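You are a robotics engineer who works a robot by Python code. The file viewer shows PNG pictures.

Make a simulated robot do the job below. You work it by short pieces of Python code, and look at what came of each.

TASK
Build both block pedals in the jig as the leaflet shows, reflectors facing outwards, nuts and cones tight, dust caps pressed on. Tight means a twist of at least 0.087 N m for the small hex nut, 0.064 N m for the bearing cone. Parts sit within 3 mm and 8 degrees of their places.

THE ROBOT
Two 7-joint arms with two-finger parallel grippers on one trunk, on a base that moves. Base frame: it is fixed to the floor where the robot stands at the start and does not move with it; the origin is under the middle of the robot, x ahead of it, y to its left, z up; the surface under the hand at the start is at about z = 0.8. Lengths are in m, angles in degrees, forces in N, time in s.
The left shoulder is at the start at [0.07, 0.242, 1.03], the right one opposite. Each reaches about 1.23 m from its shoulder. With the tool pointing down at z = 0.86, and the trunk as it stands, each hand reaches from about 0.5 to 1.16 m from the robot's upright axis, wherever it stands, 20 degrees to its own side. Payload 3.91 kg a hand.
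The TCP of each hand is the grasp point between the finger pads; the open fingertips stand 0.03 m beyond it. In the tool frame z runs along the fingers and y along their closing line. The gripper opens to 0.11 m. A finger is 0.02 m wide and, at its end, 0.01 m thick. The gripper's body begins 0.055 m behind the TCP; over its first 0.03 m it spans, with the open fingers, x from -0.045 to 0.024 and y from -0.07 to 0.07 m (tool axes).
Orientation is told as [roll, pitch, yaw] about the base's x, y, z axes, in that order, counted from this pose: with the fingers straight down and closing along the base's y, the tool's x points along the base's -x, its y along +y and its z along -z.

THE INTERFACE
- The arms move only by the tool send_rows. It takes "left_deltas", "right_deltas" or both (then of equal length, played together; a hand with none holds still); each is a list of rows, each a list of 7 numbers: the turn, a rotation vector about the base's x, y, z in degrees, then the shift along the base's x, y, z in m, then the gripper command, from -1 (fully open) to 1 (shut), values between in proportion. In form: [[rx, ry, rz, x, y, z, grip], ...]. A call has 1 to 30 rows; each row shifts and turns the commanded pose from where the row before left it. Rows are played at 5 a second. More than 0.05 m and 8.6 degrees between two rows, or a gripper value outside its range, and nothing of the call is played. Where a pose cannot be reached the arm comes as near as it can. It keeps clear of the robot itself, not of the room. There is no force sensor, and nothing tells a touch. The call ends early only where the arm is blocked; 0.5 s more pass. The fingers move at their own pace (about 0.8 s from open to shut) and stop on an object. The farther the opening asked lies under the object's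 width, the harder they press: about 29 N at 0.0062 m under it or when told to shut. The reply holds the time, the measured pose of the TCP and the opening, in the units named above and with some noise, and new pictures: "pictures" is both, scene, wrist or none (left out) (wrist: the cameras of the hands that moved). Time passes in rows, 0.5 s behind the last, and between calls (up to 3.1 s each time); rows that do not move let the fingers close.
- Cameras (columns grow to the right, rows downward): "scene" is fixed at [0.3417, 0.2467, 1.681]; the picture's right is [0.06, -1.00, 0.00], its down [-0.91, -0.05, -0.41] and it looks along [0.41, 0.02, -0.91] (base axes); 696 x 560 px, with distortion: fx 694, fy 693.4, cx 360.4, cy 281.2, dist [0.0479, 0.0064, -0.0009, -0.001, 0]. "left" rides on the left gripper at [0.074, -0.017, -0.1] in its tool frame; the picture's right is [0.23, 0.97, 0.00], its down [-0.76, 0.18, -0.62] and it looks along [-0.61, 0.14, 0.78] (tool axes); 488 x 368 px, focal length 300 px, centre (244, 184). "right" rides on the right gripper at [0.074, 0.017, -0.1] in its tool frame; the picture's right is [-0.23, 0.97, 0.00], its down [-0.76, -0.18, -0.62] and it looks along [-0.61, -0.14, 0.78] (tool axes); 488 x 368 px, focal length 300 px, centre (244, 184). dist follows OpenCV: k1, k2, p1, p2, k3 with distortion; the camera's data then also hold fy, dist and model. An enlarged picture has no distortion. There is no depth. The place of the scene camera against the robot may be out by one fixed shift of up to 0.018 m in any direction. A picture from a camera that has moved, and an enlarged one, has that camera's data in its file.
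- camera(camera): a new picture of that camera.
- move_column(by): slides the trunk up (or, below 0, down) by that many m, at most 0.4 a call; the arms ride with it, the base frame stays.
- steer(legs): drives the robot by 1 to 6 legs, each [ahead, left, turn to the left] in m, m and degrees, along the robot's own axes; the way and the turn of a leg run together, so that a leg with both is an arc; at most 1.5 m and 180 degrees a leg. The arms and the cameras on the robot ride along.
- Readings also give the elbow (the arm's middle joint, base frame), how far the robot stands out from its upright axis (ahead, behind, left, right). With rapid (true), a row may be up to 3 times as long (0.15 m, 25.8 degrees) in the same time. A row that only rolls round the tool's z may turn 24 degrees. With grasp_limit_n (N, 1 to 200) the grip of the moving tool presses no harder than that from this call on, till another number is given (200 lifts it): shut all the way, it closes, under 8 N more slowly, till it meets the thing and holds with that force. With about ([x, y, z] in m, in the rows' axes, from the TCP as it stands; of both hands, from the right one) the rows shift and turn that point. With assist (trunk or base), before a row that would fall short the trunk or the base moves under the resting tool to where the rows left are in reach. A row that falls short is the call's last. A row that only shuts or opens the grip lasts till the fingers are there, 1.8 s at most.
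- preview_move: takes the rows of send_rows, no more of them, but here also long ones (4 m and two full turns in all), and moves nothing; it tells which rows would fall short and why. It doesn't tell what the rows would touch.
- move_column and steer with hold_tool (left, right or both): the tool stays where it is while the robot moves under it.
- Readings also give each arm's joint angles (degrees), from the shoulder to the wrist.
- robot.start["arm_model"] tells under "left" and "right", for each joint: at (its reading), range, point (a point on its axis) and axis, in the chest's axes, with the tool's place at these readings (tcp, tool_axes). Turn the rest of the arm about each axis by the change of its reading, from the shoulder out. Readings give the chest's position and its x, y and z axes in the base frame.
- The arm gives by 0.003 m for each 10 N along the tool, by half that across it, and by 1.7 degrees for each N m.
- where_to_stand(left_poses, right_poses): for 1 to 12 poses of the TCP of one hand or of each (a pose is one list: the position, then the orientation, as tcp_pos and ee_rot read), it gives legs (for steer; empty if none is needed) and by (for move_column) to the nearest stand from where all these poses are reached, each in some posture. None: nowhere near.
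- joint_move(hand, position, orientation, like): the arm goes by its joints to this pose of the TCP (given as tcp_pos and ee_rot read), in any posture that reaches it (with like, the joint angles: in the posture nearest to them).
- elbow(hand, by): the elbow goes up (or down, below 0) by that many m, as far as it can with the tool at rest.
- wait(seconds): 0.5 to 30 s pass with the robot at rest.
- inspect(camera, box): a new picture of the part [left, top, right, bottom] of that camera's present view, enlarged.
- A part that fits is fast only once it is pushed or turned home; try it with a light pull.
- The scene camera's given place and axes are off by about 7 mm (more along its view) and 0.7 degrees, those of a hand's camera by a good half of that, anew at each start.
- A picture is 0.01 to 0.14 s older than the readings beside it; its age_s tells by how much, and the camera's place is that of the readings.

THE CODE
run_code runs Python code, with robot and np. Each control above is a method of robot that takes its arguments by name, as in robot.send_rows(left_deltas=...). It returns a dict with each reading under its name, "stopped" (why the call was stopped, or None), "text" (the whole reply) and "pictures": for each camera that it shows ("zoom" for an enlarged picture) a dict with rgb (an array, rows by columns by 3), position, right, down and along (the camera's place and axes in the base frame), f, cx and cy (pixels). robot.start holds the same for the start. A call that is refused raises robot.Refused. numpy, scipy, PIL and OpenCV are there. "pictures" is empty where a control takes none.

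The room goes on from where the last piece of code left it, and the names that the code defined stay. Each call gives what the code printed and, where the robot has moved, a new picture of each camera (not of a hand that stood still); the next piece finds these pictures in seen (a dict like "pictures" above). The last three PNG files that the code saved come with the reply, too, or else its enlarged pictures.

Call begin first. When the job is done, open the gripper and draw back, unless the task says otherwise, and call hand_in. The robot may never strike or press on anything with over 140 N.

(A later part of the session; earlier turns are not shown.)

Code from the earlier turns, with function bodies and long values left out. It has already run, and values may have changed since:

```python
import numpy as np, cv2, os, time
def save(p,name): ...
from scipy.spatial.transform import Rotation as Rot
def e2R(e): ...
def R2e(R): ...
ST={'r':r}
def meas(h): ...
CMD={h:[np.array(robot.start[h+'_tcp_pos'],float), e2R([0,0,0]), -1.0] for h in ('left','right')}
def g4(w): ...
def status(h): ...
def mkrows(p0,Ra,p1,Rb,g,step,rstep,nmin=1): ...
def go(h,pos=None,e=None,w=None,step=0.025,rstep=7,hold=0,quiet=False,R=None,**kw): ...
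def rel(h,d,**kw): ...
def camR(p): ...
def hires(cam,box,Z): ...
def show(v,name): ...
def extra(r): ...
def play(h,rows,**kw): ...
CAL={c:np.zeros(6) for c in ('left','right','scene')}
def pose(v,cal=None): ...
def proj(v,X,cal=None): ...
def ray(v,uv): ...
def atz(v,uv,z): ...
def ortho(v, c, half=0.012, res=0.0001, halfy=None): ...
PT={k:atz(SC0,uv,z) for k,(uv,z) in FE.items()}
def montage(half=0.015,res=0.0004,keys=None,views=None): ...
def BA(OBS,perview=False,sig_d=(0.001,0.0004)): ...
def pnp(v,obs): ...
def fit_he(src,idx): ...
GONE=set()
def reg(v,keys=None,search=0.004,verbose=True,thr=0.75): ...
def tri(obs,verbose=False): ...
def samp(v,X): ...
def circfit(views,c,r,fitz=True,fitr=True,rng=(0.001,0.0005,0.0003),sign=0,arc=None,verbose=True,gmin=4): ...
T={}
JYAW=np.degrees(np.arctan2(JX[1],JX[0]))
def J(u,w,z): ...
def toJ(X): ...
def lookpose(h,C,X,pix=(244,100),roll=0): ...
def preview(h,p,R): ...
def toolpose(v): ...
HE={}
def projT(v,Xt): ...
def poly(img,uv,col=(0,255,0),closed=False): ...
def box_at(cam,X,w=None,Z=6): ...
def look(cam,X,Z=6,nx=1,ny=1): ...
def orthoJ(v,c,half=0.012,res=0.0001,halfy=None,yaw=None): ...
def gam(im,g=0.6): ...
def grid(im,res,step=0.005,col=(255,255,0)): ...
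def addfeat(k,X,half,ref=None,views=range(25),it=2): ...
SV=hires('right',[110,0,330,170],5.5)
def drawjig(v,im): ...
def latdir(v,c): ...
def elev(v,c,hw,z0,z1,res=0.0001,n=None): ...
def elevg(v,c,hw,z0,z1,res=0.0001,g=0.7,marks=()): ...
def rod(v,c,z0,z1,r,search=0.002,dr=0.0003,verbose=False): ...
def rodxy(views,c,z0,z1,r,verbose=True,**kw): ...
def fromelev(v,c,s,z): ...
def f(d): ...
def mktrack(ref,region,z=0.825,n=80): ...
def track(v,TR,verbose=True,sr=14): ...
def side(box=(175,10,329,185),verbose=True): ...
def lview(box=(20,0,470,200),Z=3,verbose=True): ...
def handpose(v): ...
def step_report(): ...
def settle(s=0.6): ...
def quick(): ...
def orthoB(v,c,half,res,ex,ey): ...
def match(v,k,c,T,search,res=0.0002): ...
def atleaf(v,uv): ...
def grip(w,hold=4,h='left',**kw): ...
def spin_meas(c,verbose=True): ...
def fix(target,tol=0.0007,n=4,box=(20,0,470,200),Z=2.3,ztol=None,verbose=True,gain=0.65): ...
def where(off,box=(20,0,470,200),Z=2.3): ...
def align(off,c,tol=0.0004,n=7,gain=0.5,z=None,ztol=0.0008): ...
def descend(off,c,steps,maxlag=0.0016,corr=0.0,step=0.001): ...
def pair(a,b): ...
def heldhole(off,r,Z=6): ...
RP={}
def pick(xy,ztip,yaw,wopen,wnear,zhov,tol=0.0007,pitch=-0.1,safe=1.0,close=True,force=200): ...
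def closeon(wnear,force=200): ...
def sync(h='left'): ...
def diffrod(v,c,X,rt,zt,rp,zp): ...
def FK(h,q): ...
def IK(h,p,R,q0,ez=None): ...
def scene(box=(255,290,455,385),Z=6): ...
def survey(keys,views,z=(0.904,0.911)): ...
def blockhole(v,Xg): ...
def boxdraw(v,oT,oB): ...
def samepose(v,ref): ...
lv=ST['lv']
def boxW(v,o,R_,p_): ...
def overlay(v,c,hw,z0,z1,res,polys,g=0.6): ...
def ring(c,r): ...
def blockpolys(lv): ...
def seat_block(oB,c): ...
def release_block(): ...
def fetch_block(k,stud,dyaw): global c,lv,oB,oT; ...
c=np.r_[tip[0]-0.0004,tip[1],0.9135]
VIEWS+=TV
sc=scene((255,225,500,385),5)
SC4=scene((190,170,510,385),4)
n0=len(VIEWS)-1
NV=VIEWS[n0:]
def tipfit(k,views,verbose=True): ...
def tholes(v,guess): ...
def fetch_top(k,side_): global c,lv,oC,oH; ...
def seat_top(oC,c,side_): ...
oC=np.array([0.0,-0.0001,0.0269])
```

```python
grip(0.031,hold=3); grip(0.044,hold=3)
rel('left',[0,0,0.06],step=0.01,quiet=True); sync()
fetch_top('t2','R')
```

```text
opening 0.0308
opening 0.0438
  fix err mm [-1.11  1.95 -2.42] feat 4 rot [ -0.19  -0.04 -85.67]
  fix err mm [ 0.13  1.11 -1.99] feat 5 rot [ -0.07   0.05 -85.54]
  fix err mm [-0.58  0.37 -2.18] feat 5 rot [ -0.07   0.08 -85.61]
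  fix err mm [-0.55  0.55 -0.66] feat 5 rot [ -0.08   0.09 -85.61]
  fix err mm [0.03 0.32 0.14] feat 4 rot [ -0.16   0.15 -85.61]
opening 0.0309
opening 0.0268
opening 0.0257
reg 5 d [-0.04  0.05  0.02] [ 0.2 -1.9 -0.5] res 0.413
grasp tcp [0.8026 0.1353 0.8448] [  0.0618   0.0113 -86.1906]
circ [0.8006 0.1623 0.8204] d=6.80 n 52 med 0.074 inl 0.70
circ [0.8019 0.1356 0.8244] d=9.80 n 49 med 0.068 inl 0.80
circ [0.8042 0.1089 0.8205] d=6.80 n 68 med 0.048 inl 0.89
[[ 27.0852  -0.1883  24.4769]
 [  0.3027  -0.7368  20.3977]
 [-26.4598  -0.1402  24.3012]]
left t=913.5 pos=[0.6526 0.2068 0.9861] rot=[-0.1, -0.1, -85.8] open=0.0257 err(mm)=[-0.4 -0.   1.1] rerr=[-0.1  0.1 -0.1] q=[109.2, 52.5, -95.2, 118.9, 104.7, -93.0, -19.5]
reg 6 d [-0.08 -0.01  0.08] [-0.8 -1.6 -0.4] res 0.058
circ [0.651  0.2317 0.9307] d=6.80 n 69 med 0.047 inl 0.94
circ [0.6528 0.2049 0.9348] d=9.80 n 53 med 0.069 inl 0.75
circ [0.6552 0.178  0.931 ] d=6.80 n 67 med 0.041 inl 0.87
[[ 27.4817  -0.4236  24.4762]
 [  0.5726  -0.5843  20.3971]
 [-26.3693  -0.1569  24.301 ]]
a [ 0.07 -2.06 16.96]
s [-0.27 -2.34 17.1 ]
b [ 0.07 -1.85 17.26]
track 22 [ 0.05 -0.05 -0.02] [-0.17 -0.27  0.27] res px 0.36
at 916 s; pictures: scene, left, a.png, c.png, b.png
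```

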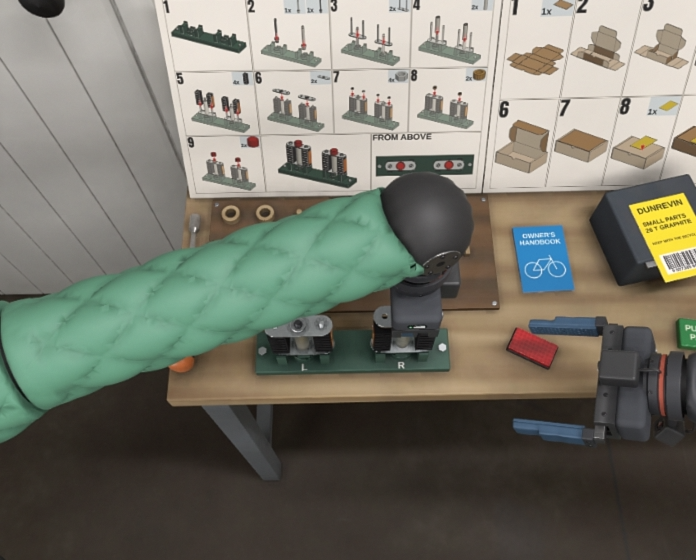

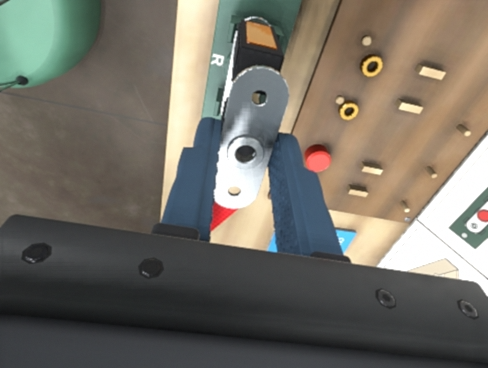

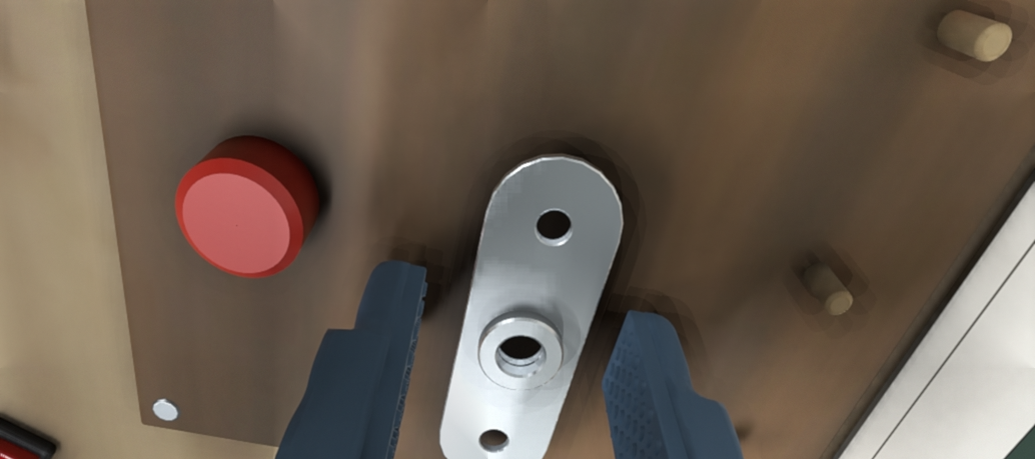

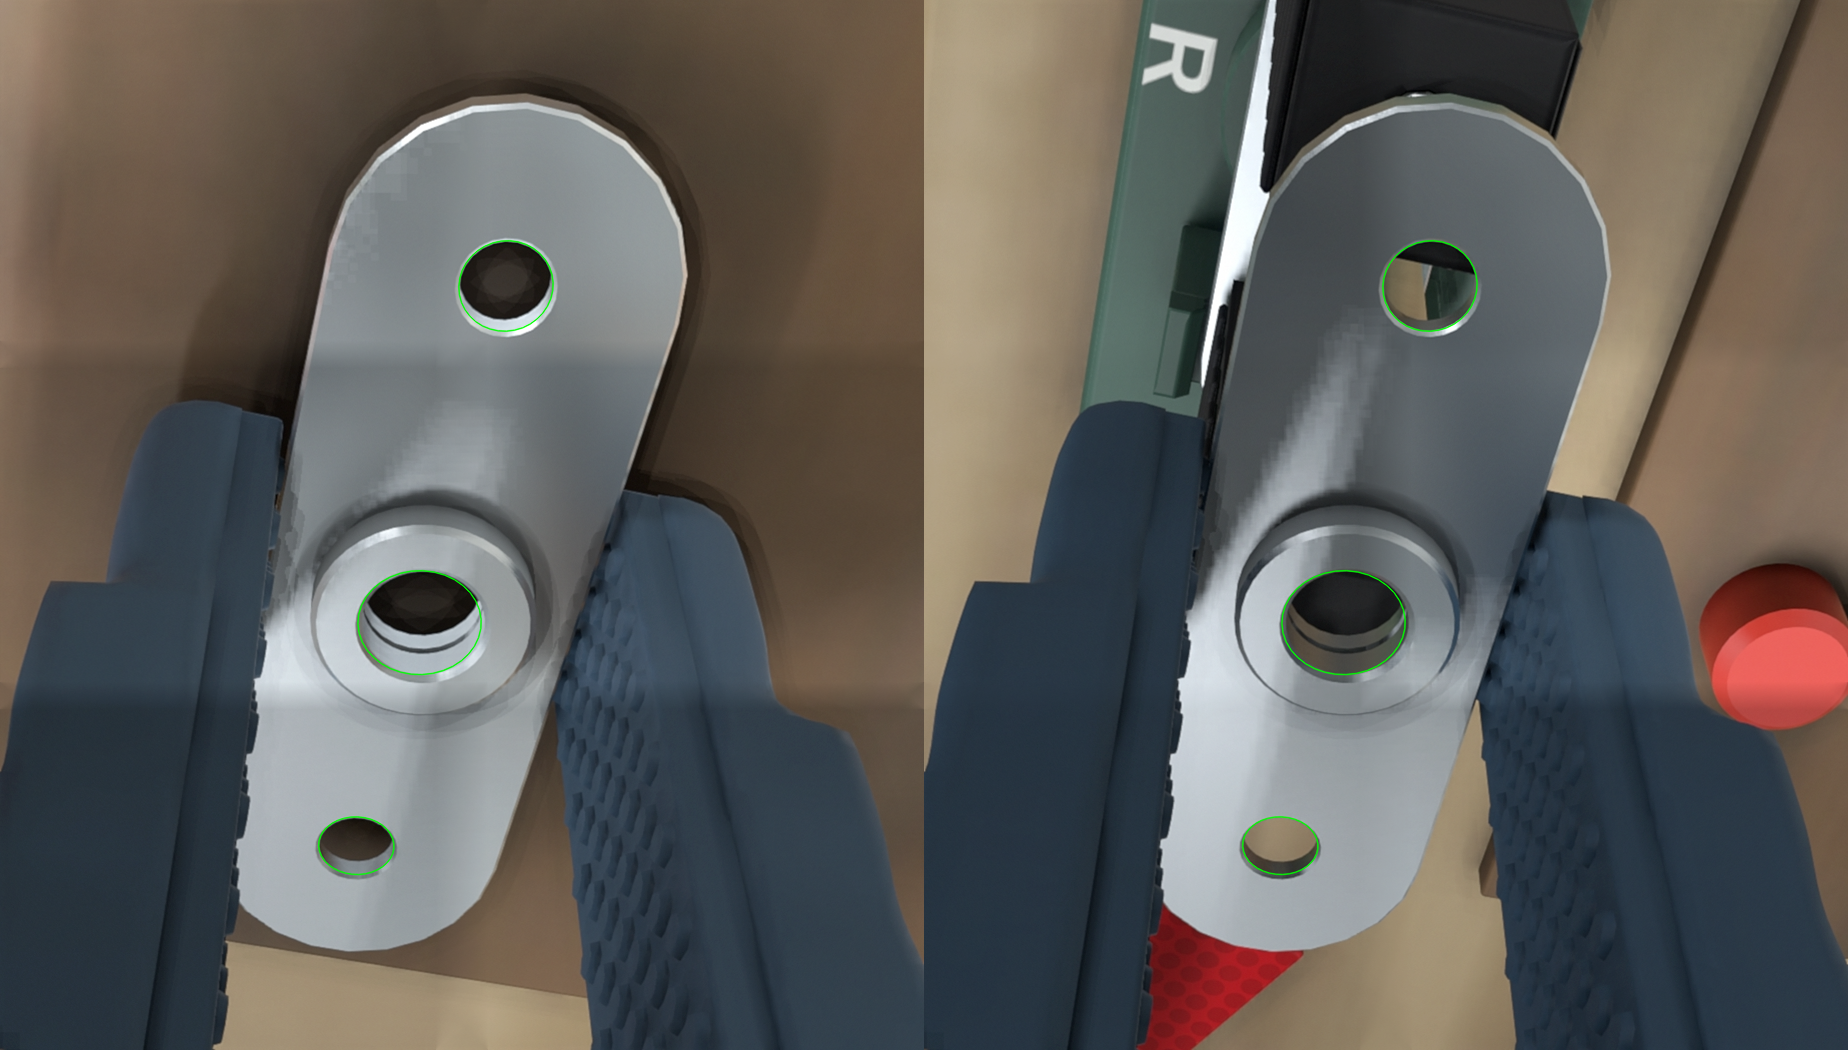

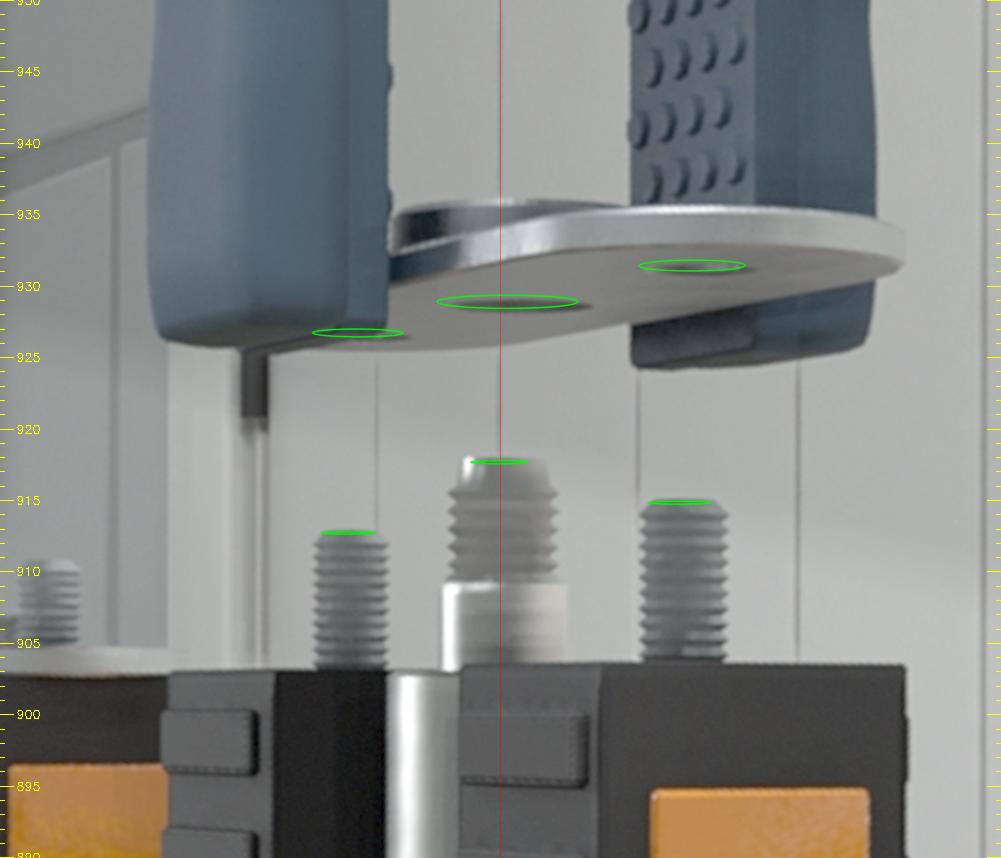

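```python
oC=np.array([0.0002,0.0,0.0268]); x=seat_top(oC,c,'R')
```

```text
align err [0.17 0.51 0.  ] z 0.9206 rot [  0.02  -0.09 -85.78] feat 6
  down z 0.9171 lag -0.4 err [-0.17  0.26] rot [ -0.03  -0.08 -85.76] feat 6
  down z 0.9153 lag -0.4 err [-0.15  0.77] rot [  0.04  -0.09 -85.74] feat 6
  align err [-0.2   0.75  0.  ] z 0.9152 rot [  0.05  -0.09 -85.75] feat 6
  align err [-0.19  0.75  0.  ] z 0.9152 rot [  0.05  -0.1  -85.74] feat 6
  align err [-0.18  0.76  0.  ] z 0.9152 rot [  0.05  -0.09 -85.75] feat 6
  align err [-0.29  0.26  0.  ] z 0.9156 rot [  0.04  -0.09 -85.74] feat 6
  down z 0.9131 lag -0.5 err [-0.41 -1.06] rot [ -0.02  -0.1  -85.76] feat 6
  down z 0.9122 lag 0.6 err [ 0.39 -0.36] rot [ -0.05  -0.16 -85.76] feat 6
  down z 0.9097 lag 0.1 err [ 0.34 -1.01] rot [  0.    -0.12 -85.76] feat 6
  down z 0.9069 lag -0.7 err [0.14 0.21] rot [ -0.02  -0.08 -85.77] feat 6
  down z 0.9050 lag -0.6 err [-0.1  -0.93] rot [ -0.08  -0.05 -85.77] feat 5
  down z 0.9039 lag 0.4 err [ 0.88 -1.  ] rot [ -0.04  -0.14 -85.8 ] feat 6
  down z 0.9034 lag 1.4 err [-0.2   0.64] rot [ -0.02  -0.   -85.78] feat 6
track 28 [ 0.05 -0.09 -0.01] [-0.17 -0.07  0.16] res px 0.34
at 935 s; pictures: scene, left, b.png, c.png
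```

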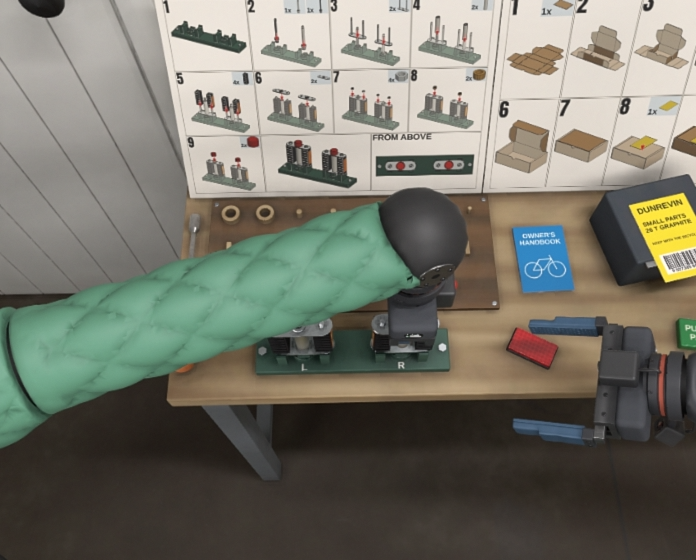

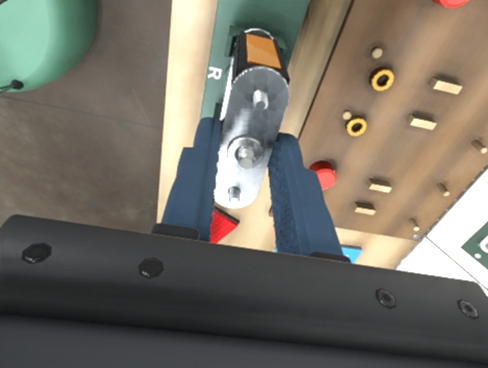

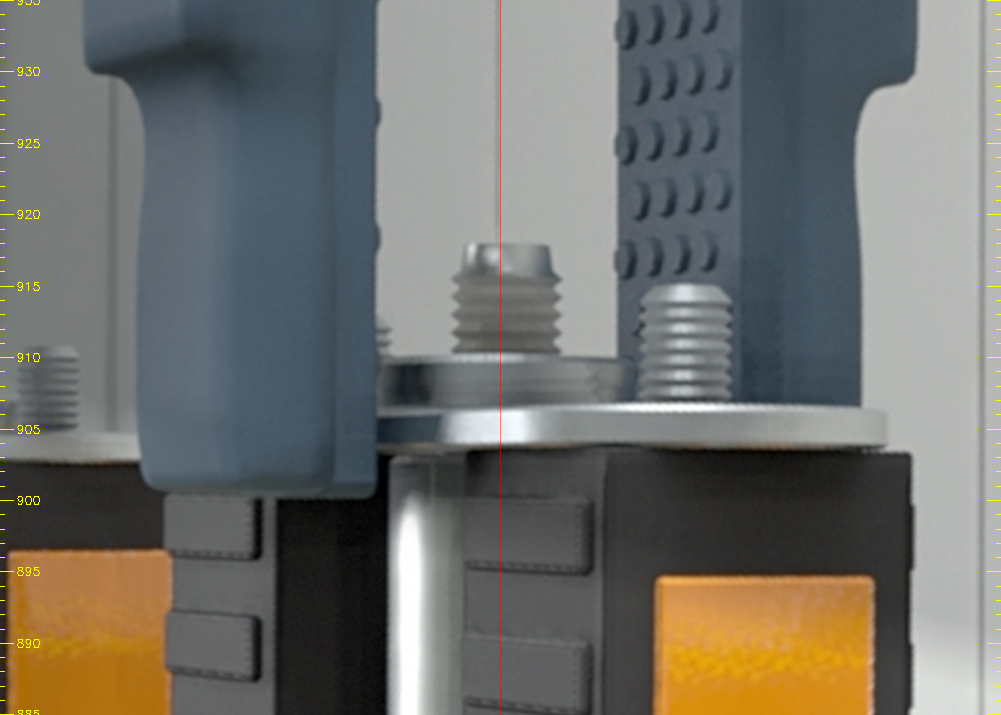

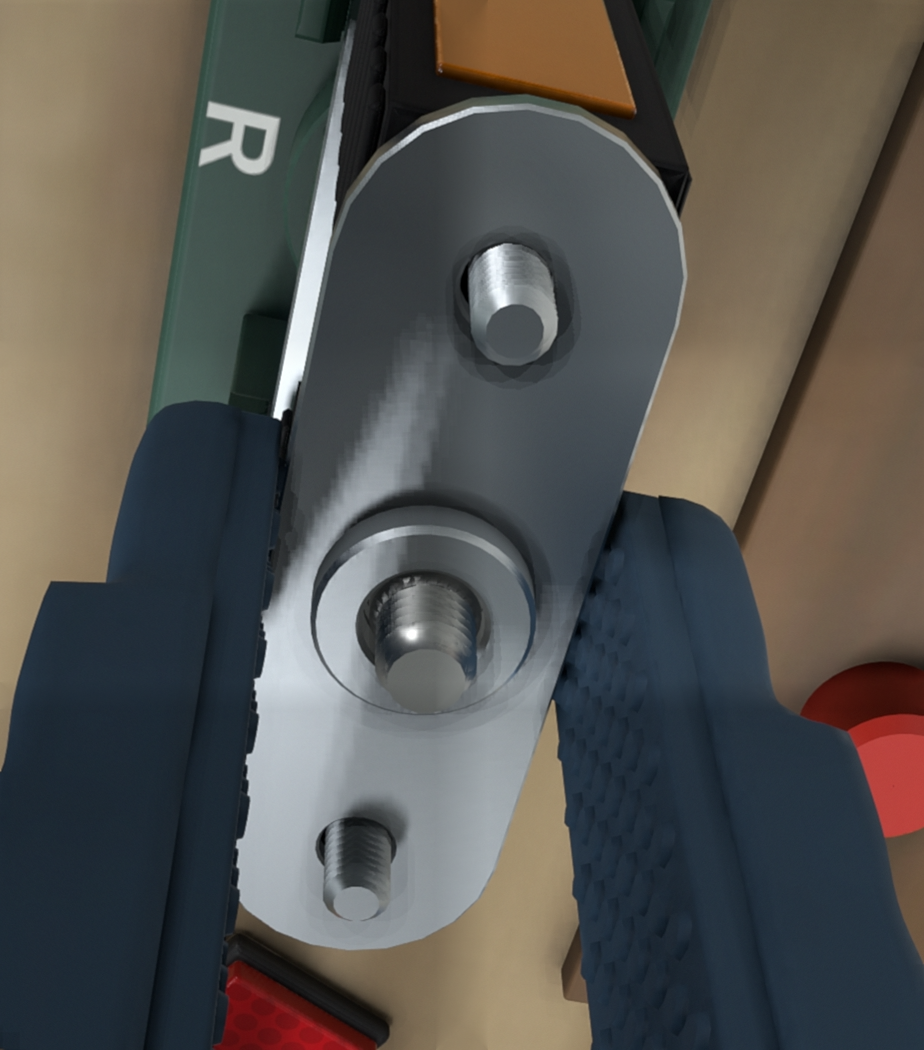

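```python
grip(0.031,hold=3); grip(0.044,hold=3)
rel('left',[0,0,0.06],step=0.01,quiet=True); sync()
go('left',J(0.06,-0.09,1.0),[0,0,JYAW],w=0.11,quiet=True); settle(0.8); n0=len(VIEWS); VIEWS.append(reg(hires('left',[0,0,488,245],2.8)))
go('left',J(0.10,-0.08,1.0),[0,0,JYAW-50],quiet=True); settle(0.8); VIEWS.append(reg(hires('left',[0,0,488,245],2.8)))
go('left',J(0.10,-0.08,1.0),[0,0,JYAW+50],quiet=True); settle(0.8); VIEWS.append(reg(hires('left',[0,0,488,245],2.8)))
go('left',J(0.05,0.25,1.02),[0,0,JYAW],quiet=True); settle(); SC5=scene((190,170,510,385),4); show(SC5,'a.png')
for i,w in enumerate((-0.0482+0.015,-0.0482-0.015,-0.1452+0.015,-0.1452-0.015)):
    addfeat(f'rc{i}',J(0.144,w,0.8178),0.012,ref=SC5,views=range(n0,len(VIEWS)))
sync(); c=RP['La'].copy()
go('left',[c[0],c[1],0.975],[0,0,JYAW+100],w=0.010); sync(); go('left',[c[0],c[1],0.955],step=0.005); settle(1)
def spin(deg,dz=0.0,rstep=12,h='left',**kw):
    n=int(np.ceil(abs(deg)/rstep)); ax=-CMD[h][1][:,2]
    return play(h,[list(map(float,ax*deg/n))+[0,0,float(dz/n),float(CMD[h][2])]]*n,**kw)
ims=[]
for i in range(11):
    if i: spin(-30)
    settle(0.6); sv=hires('right',[215,90,296,151],6); sv['d']=SV['d']; lv=lview(Z=2.3,verbose=False); tp,tR=toolpose(lv)
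    print(i,((tp-[c[0],c[1],0.955])*1000).round(1),R2e(tR).round(1),len(lv.get('obs',[])),'read',((meas('left')[0]-[c[0],c[1],0.955])*1000).round(1),ST['r']['left_joint angles'])
    ims.append(elevg(sv,c,0.022,0.915,0.945,0.0001,marks=(0.018,)))
show(np.vstack([np.hstack(ims[:4]),np.hstack(ims[4:8]),np.hstack(ims[8:]+[ims[0]*0])]),'b.png')
```

```text
opening 0.0305
opening 0.0438
reg 25 d [ 0.01 -0.1  -0.03] [ 0.   0.3 -1.2] res 0.075
reg 18 d [-0.08 -0.01 -0.08] [ 0.2 -1.3 -0.1] res 0.082
reg 29 d [ 0.    0.09 -0.04] [ 0.3  1.5 -0.8] res 0.078
rc0 [ 0.1442 -0.0332  0.8174] 4 3e-05
rc1 [ 0.1442 -0.0632  0.8175] 4 3e-05
rc2 [ 0.1442 -0.1303  0.8173] 4 3e-05
rc3 [ 0.1443 -0.1603  0.8174] 3 3e-05
left t=958.3 pos=[0.6417 0.3585 0.9746] rot=[0.2, -0.2, 104.6] open=0.009 err(mm)=[-0.2 -0.3 -0.4] rerr=[0.1 0.2 0.4] q=[120.3, 66.1, -109.1, 119.2, 104.3, -92.0, 155.8]
left t=960.0 pos=[0.642  0.3589 0.9544] rot=[0.2, -0.2, 104.5] open=0.009 err(mm)=[ 0.1  0.1 -0.6] rerr=[0.1 0.2 0.3] q=[118.7, 66.4, -109.5, 119.7, 102.8, -90.6, 155.7]
0 [-0.7  1.6 -0.5] [  0.2  -0.1 104.4] 7 read [ 0.1  0.  -0.3] [118.7, 66.4, -109.5, 119.7, 102.8, -90.6, 155.7]
1 [ 0.5  1.9 -0.9] [ 0.3  0.1 74.6] 13 read [ 0.6  0.3 -0.7] [117.7, 66.6, -108.6, 119.6, 102.6, -90.8, 126.0]
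2 [ 0.7  1.1 -1.2] [-0.   0.2 44.5] 12 read [ 1.4 -0.8 -1.7] [116.3, 66.8, -107.1, 119.7, 102.2, -91.0, 96.0]
3 [ 0.7  0.5 -0.5] [-0.   0.  14.6] 12 read [ 1.   0.8 -0.1] [115.9, 66.8, -106.1, 119.7, 102.2, -91.7, 66.2]
4 [ 1.7  0.  -0.2] [ -0.2   0.3 -15.5] 11 read [ 0.6  0.  -0.5] [114.6, 66.9, -104.6, 119.5, 102.2, -92.3, 36.1]
5 [ 2.2 -0.4  0.5] [ -0.    0.3 -45.4] 13 read [ 1.7 -1.1 -0.1] [113.0, 67.0, -102.8, 119.5, 101.5, -93.0, 6.4]
6 [ 1.  -0.9 -0.1] [ -0.2   0.1 -75.4] 13 read [ 1.4  0.3 -0.2] [112.5, 67.0, -102.0, 119.5, 101.7, -93.5, -23.6]
7 [ 0.1 -1.   0.8] [  -0.    -0.1 -105.5] 11 read [ 0.3  0.1 -0.1] [110.3, 67.4, -99.8, 119.8, 100.9, -93.7, -53.5]
8 [-1.  -0.4  0.6] [   0.1   -0.2 -135.5] 8 read [0.5 1.3 0.3] [110.9, 67.5, -100.4, 119.8, 101.1, -93.5, -83.5]
9 [-1.5  0.   0.7] [   0.    -0.  -165.3] 1 read [ 0.5 -1.2 -0.5] [109.6, 67.3, -99.0, 119.7, 100.7, -94.1, -113.1]
10 [-1.   0.7  1.6] [  0.1   0.2 164.6] 1 read [ 0.8 -0.1  1.2] [108.7, 67.5, -97.7, 119.8, 100.5, -94.4, -143.3]
at 978 s; pictures: scene, left, a.png, b.png
```

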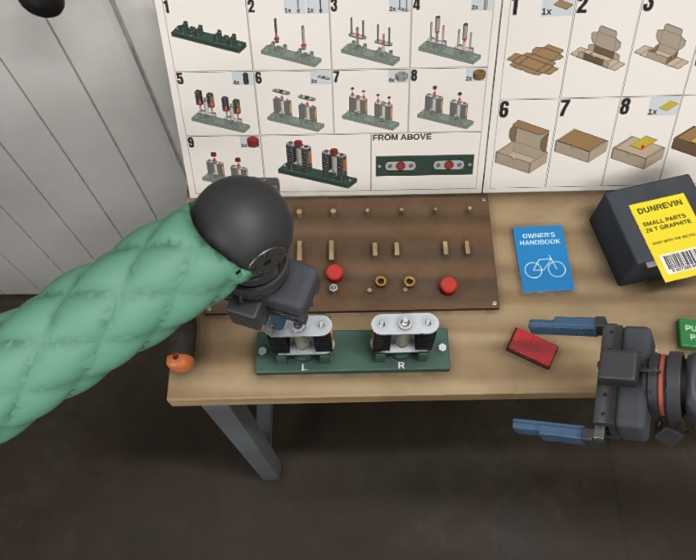

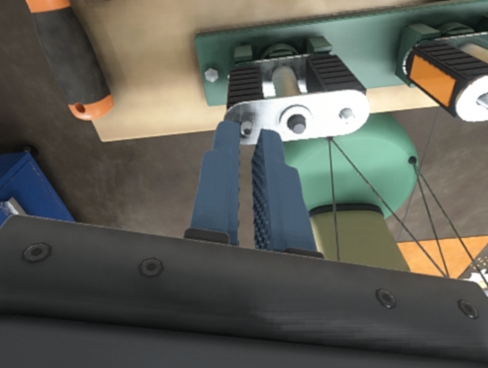

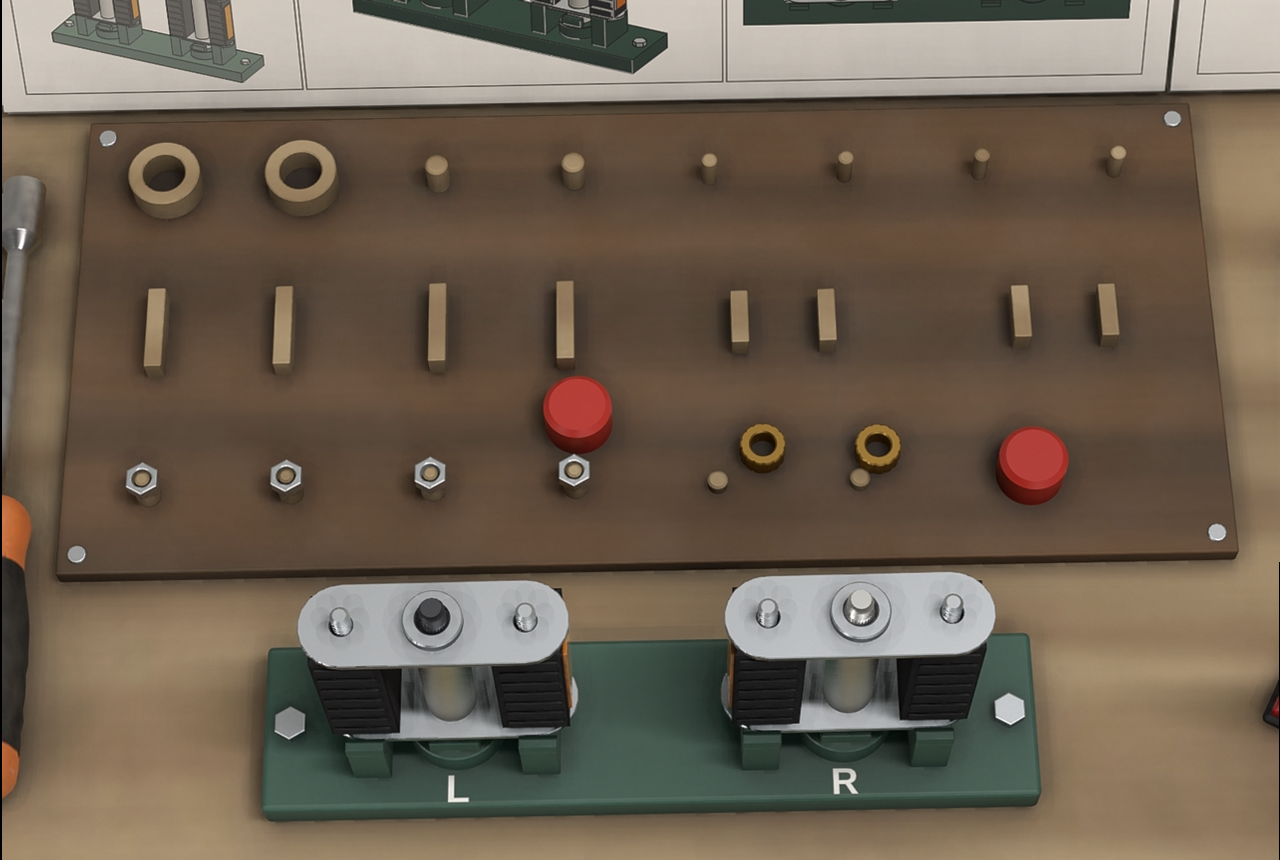

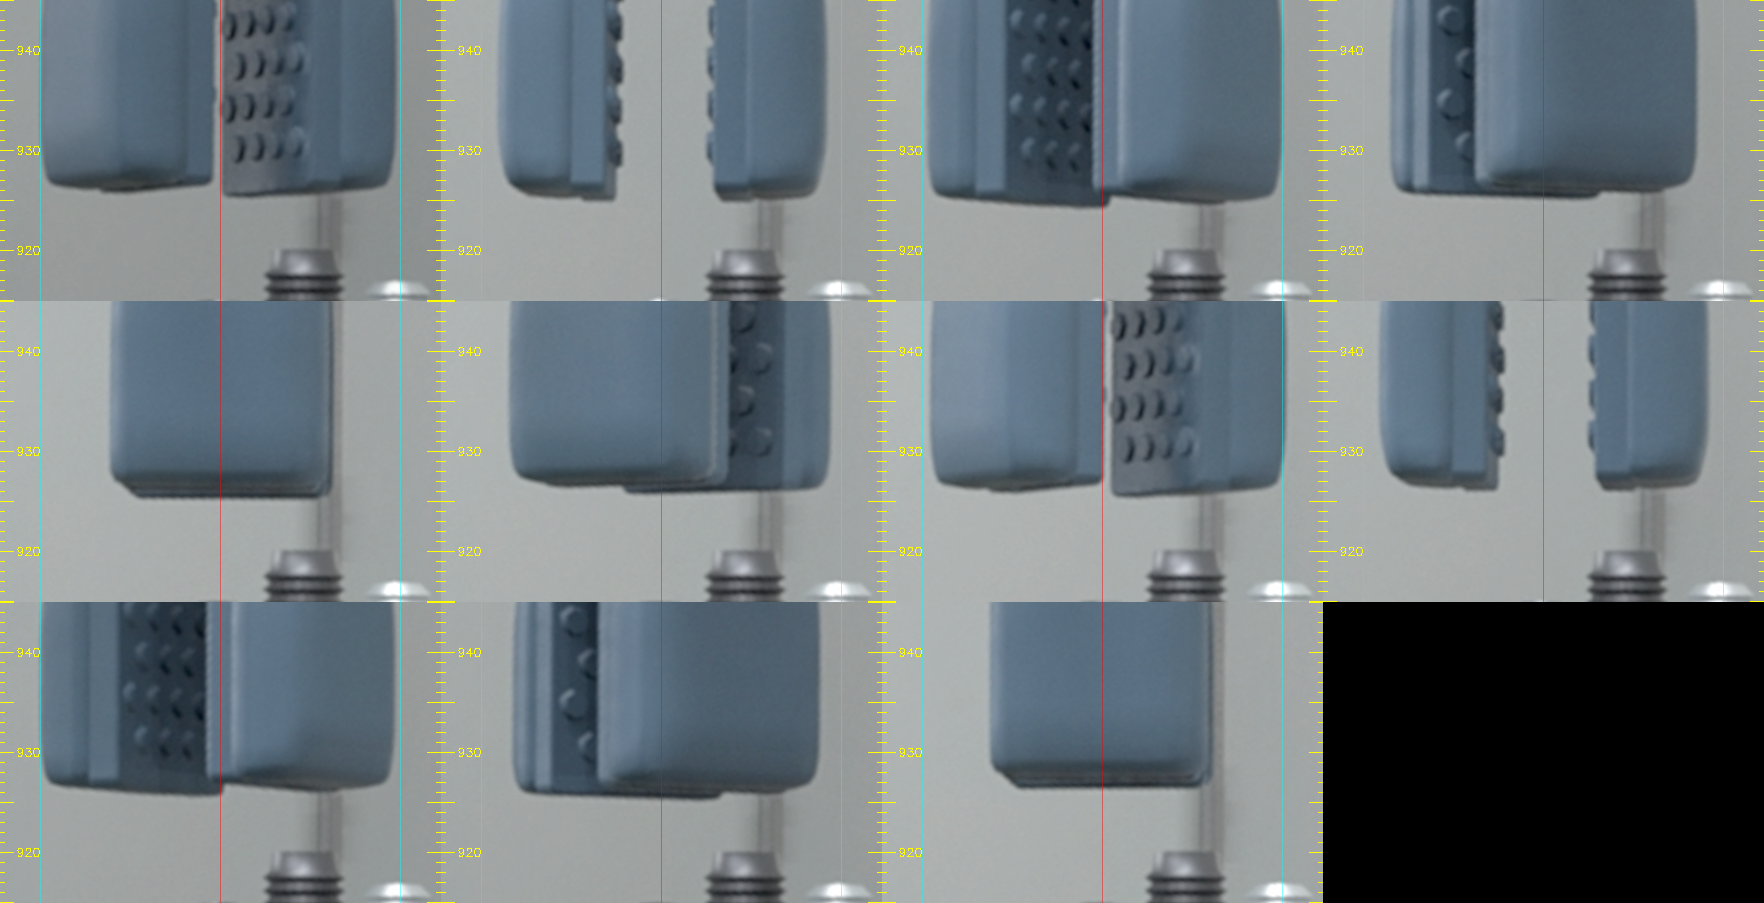

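```python
HE['left']=(HE['left'][0]-np.array([0.00125,-0.00015,0]),HE['left'][1])
rel('left',[0,0,0.03],quiet=True); spin(200); sync()
CMD['left'][1]=e2R([0,0,R2e(CMD['left'][1])[2]]) if False else CMD['left'][1]
print(R2e(CMD['left'][1]))
for k in RP:
    RP[k]=tipfit(k,[SC5])
def nutfit(v,X):
    z6=samepose(look('left',X,6),v); cc,_=circfit([z6],X,0.0031,fitz=False,fitr=True,rng=(0.0008,0.0004,0.0002)); return cc,z6
def pick_nut(k):
    X=PT[k].copy()
    v=pick(X,0.8186,JYAW,0.022,0.0,0.832,safe=0.98,tol=0.0004,close=False)
    for i in range(5):
        e=np.r_[X[:2],0.8486]-toolpose(v)[0]
        if abs(e[2])<0.0005 and np.linalg.norm(e[:2])<0.0006: break
        v=fix(np.r_[X[:2],0.8486],0.0005,n=4,ztol=0.0005,gain=0.5)
    GONE.add(k)
    GV=closeon(0.0145); tp,tR=toolpose(GV); o=tR.T@(X-tp); print('nut top in tool',o*1000)
    G6=hires('left',[205,110,286,171],6)
    rel('left',[0,0,0.008],step=0.002,quiet=True); rel('left',[0,0,0.125],step=0.02,quiet=True); sync()
    return o,G6
oN,G6=pick_nut('n1')
def sideyaw(c): d=np.array(c)[:2]-SV['P'][:2]; return 90-np.degrees(np.arctan2(d[0],d[1]))
c=RP['Rb'].copy(); SY=sideyaw(c); print(SY)
go('left',[c[0],c[1],0.98],[0,0,SY],step=0.02); sync(); go('left',[c[0],c[1],0.953],step=0.005,quiet=True); settle(0.8)
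lv=lview(); H6=samepose(hires('left',[205,110,286,171],6),lv); tp,tR=toolpose(lv); sv=side((175,30,329,205))
def hexp(o,R_,p_,dz=0): return [p_+R_@(o+[0.00577*np.cos(a),0.00577*np.sin(a),dz]) for a in np.radians(np.arange(0,360,60))]
ims=[]
for v in (G6,H6):
    im=gam(v['img'],0.9); poly(im,projT(v,hexp(oN,np.eye(3),np.zeros(3))),(0,255,0),True); ims.append(cv2.resize(im,None,fx=1.7,fy=1.7))
show(np.hstack(ims),'c.png')
show(overlay(sv,c,0.022,0.90,0.94,0.00005,[hexp(oN,tR,tp),hexp(oN,tR,tp,0.005),ring(c,0.002)]),'b.png'); print(tp+tR@oN-c)
```

```text
[0.   0.   4.19]
La [0.6417 0.3587 0.9137] [-0.29 89.19]
Ls [0.644  0.3317 0.9177] [ 0.03 62.17]
Lb [0.6459 0.3048 0.9137] [ 0.   35.11]
Ra [0.6509 0.234  0.9137] [ -0.22 -35.8 ]
Rs [0.6529 0.2072 0.9177] [ -0.13 -62.73]
Rb [0.6551 0.1801 0.9137] [  0.05 -89.87]
  fix err mm [ 0.75  0.75 -0.49] feat 7 rot [-0.02  0.19  4.22]
  fix err mm [ 0.65  0.44 -2.24] feat 6 rot [-0.08  0.2   4.23]
  fix err mm [-0.35  0.63 -1.38] feat 6 rot [-0.03  0.2   4.25]
  fix err mm [-0.4  -0.6   0.07] feat 6 rot [-0.12  0.23  4.19]
  fix err mm [ 0.28 -0.09 -0.02] feat 6 rot [-0.09  0.16  4.2 ]
opening 0.0139
opening 0.0097
opening 0.0089
reg 5 d [ 0.02 -0.02 -0.08] [ 0.4 -1.4  0.1] res 0.045
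grasp tcp [0.7206 0.443  0.8488] [ 0.0216 -0.1691  4.2384]
nut top in tool [-0.3888  0.3587 26.4763]
67.41600683785354
left t=1004.3 pos=[0.6545 0.177  0.9786] rot=[0.2, 0.2, 67.7] open=0.0089 err(mm)=[-0.6 -3.1 -1.4] rerr=[-0.1  0.3  0.3] q=[118.9, 47.9, -107.9, 118.4, 108.5, -84.6, 134.2]
sync [-0.3 -3.3 -1.5]
reg 11 d [ 0.03  0.03 -0.03] [-0.4  0.2  0.1] res 0.084
track 22 [ 0.04 -0.04 -0.03] [-0.29 -0.77  0.47] res px 0.34
[0.0012 0.0004 0.0142]
at 1007 s; pictures: scene, left, a.png, c.png, b.png
```

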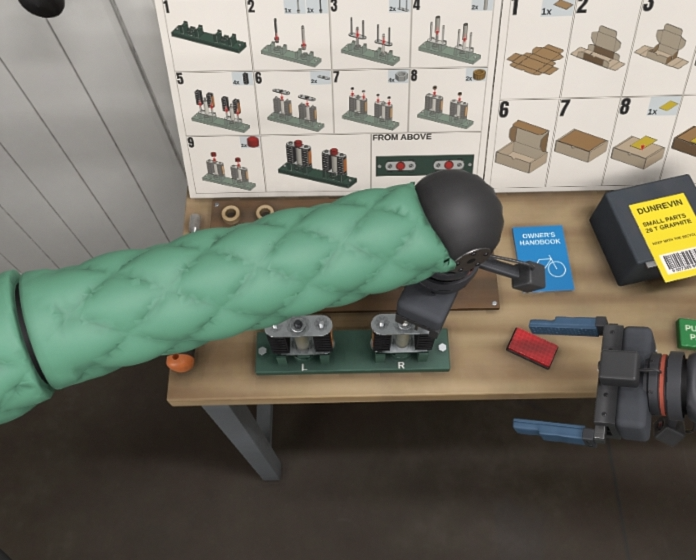

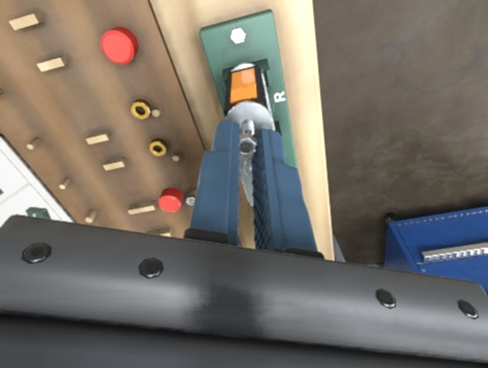

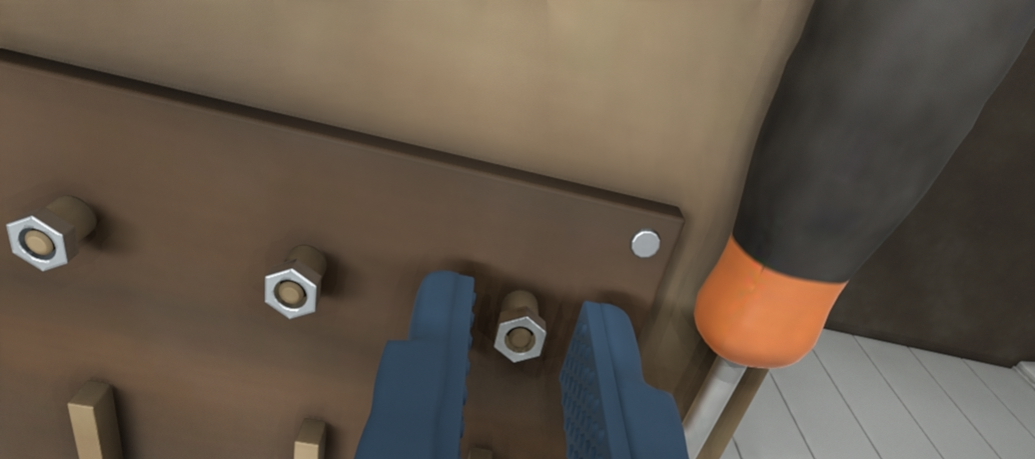

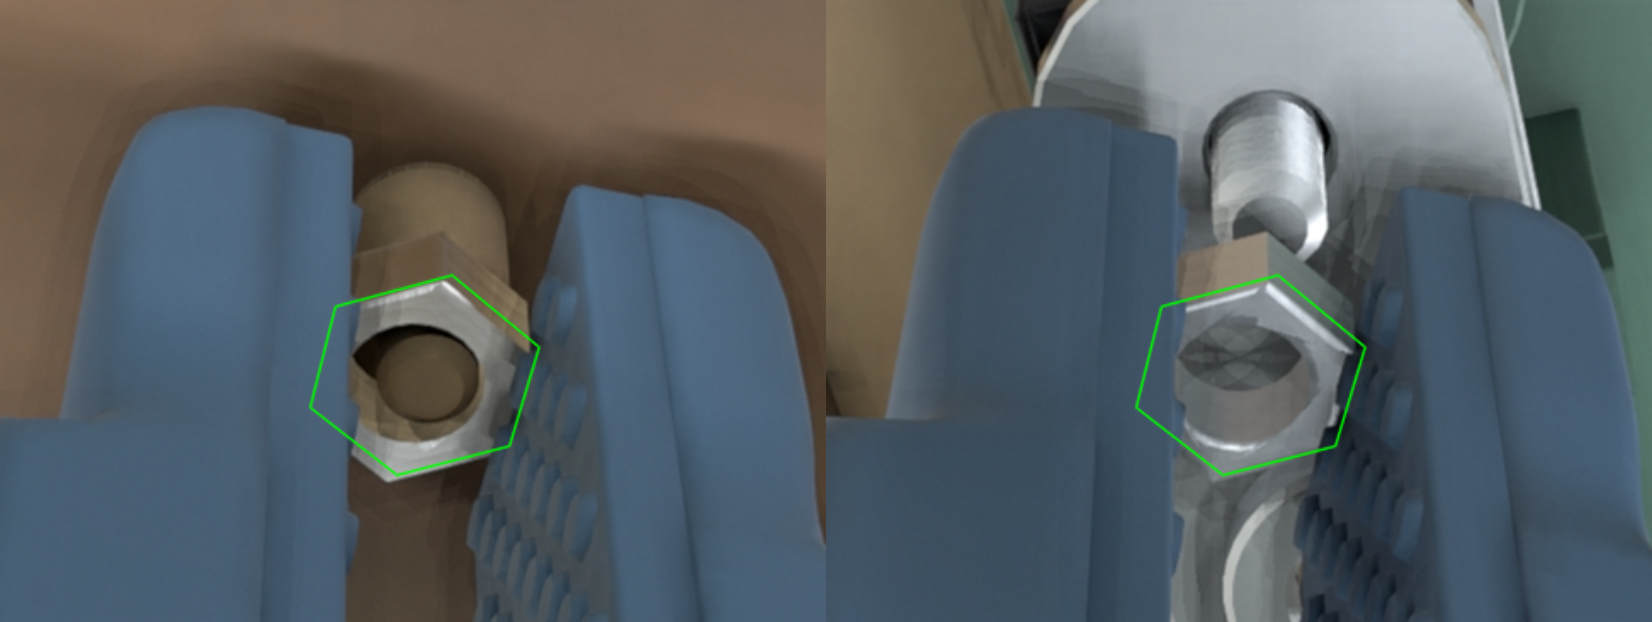

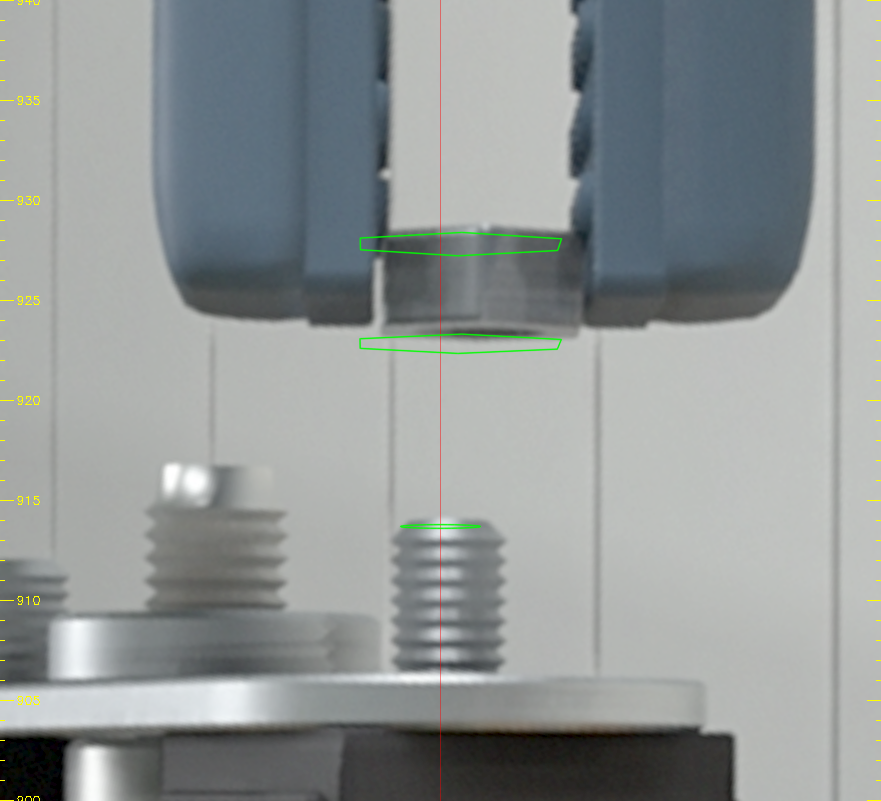

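```python
oB=np.array([-0.00065,-0.0002,0.0312])
def sidez(c,z0=0.898,z1=0.93,hw=0.02,res=0.00005,name=None):
    u=proj(dict(SV,f=300.,cx=244.,cy=184.),np.r_[c[:2],0.912]); v=hires('right',[u[0]-40,u[1]-30,u[0]+41,u[1]+31],6)
    P,R=pose(ST.get('svref',SV)); v['P']=P-R@Rot.from_rotvec(CAL['right'][:3]).as_matrix().T@CAL['right'][3:]; v['R']=R@Rot.from_rotvec(CAL['right'][:3]).as_matrix().T
    im=elevg(v,c,hw,z0,z1,res,0.8)
    if name: show(im,name)
    return im
ST['svref']=sv
x,R,k=where(oB); e=c-x; rel('left',[e[0]*0.6,e[1]*0.6,0.9162-x[2]],step=0.0015,quiet=True)
x,ok=align(oB,c,0.0004,n=10,gain=0.45); ims=[sidez(c)]
assert np.linalg.norm((x-c)[:2])<0.0006
x,ok=descend(oB,c,[x[2]-0.9137,0.001],corr=0.2,maxlag=0.002); ims.append(sidez(c))
x,ok=descend(oB,c,[0.001],corr=0.2,maxlag=0.002); ims.append(sidez(c))
x,ok=descend(oB,c,[0.001],corr=0.2,maxlag=0.002); ims.append(sidez(c))
show(np.vstack([np.hstack(ims[:2]),np.hstack(ims[2:])]),'b.png'); show(cv2.resize(hires('left',[205,110,286,171],6)['img'],None,fx=1.7,fy=1.7),'c.png')
```

```text
align err [-0.17 -2.65  0.  ] z 0.9158 rot [ 0.21  0.29 67.66] feat 10
  align err [ 0.53 -0.86  0.  ] z 0.9155 rot [ 0.28  0.34 67.67] feat 10
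  align err [-0.46 -0.23  0.  ] z 0.9149 rot [ 0.22  0.3  67.65] feat 10
  align err [-0.49 -0.27  0.  ] z 0.9149 rot [ 0.22  0.31 67.66] feat 10
  align err [-0.03 -0.19  0.  ] z 0.9156 rot [ 0.22  0.3  67.65] feat 10
  down z 0.9129 lag -0.8 err [-0.24 -0.12] rot [ 0.22  0.35 67.65] feat 10
  down z 0.9124 lag -0.2 err [-0.26 -0.4 ] rot [ 0.22  0.35 67.65] feat 10
  down z 0.9116 lag 0.2 err [-0.55  0.07] rot [ 0.27  0.4  67.68] feat 9
  down z 0.9111 lag 1.0 err [-0.62 -0.2 ] rot [ 0.29  0.37 67.67] feat 9
at 1020 s; pictures: scene, left, b.png, c.png
```

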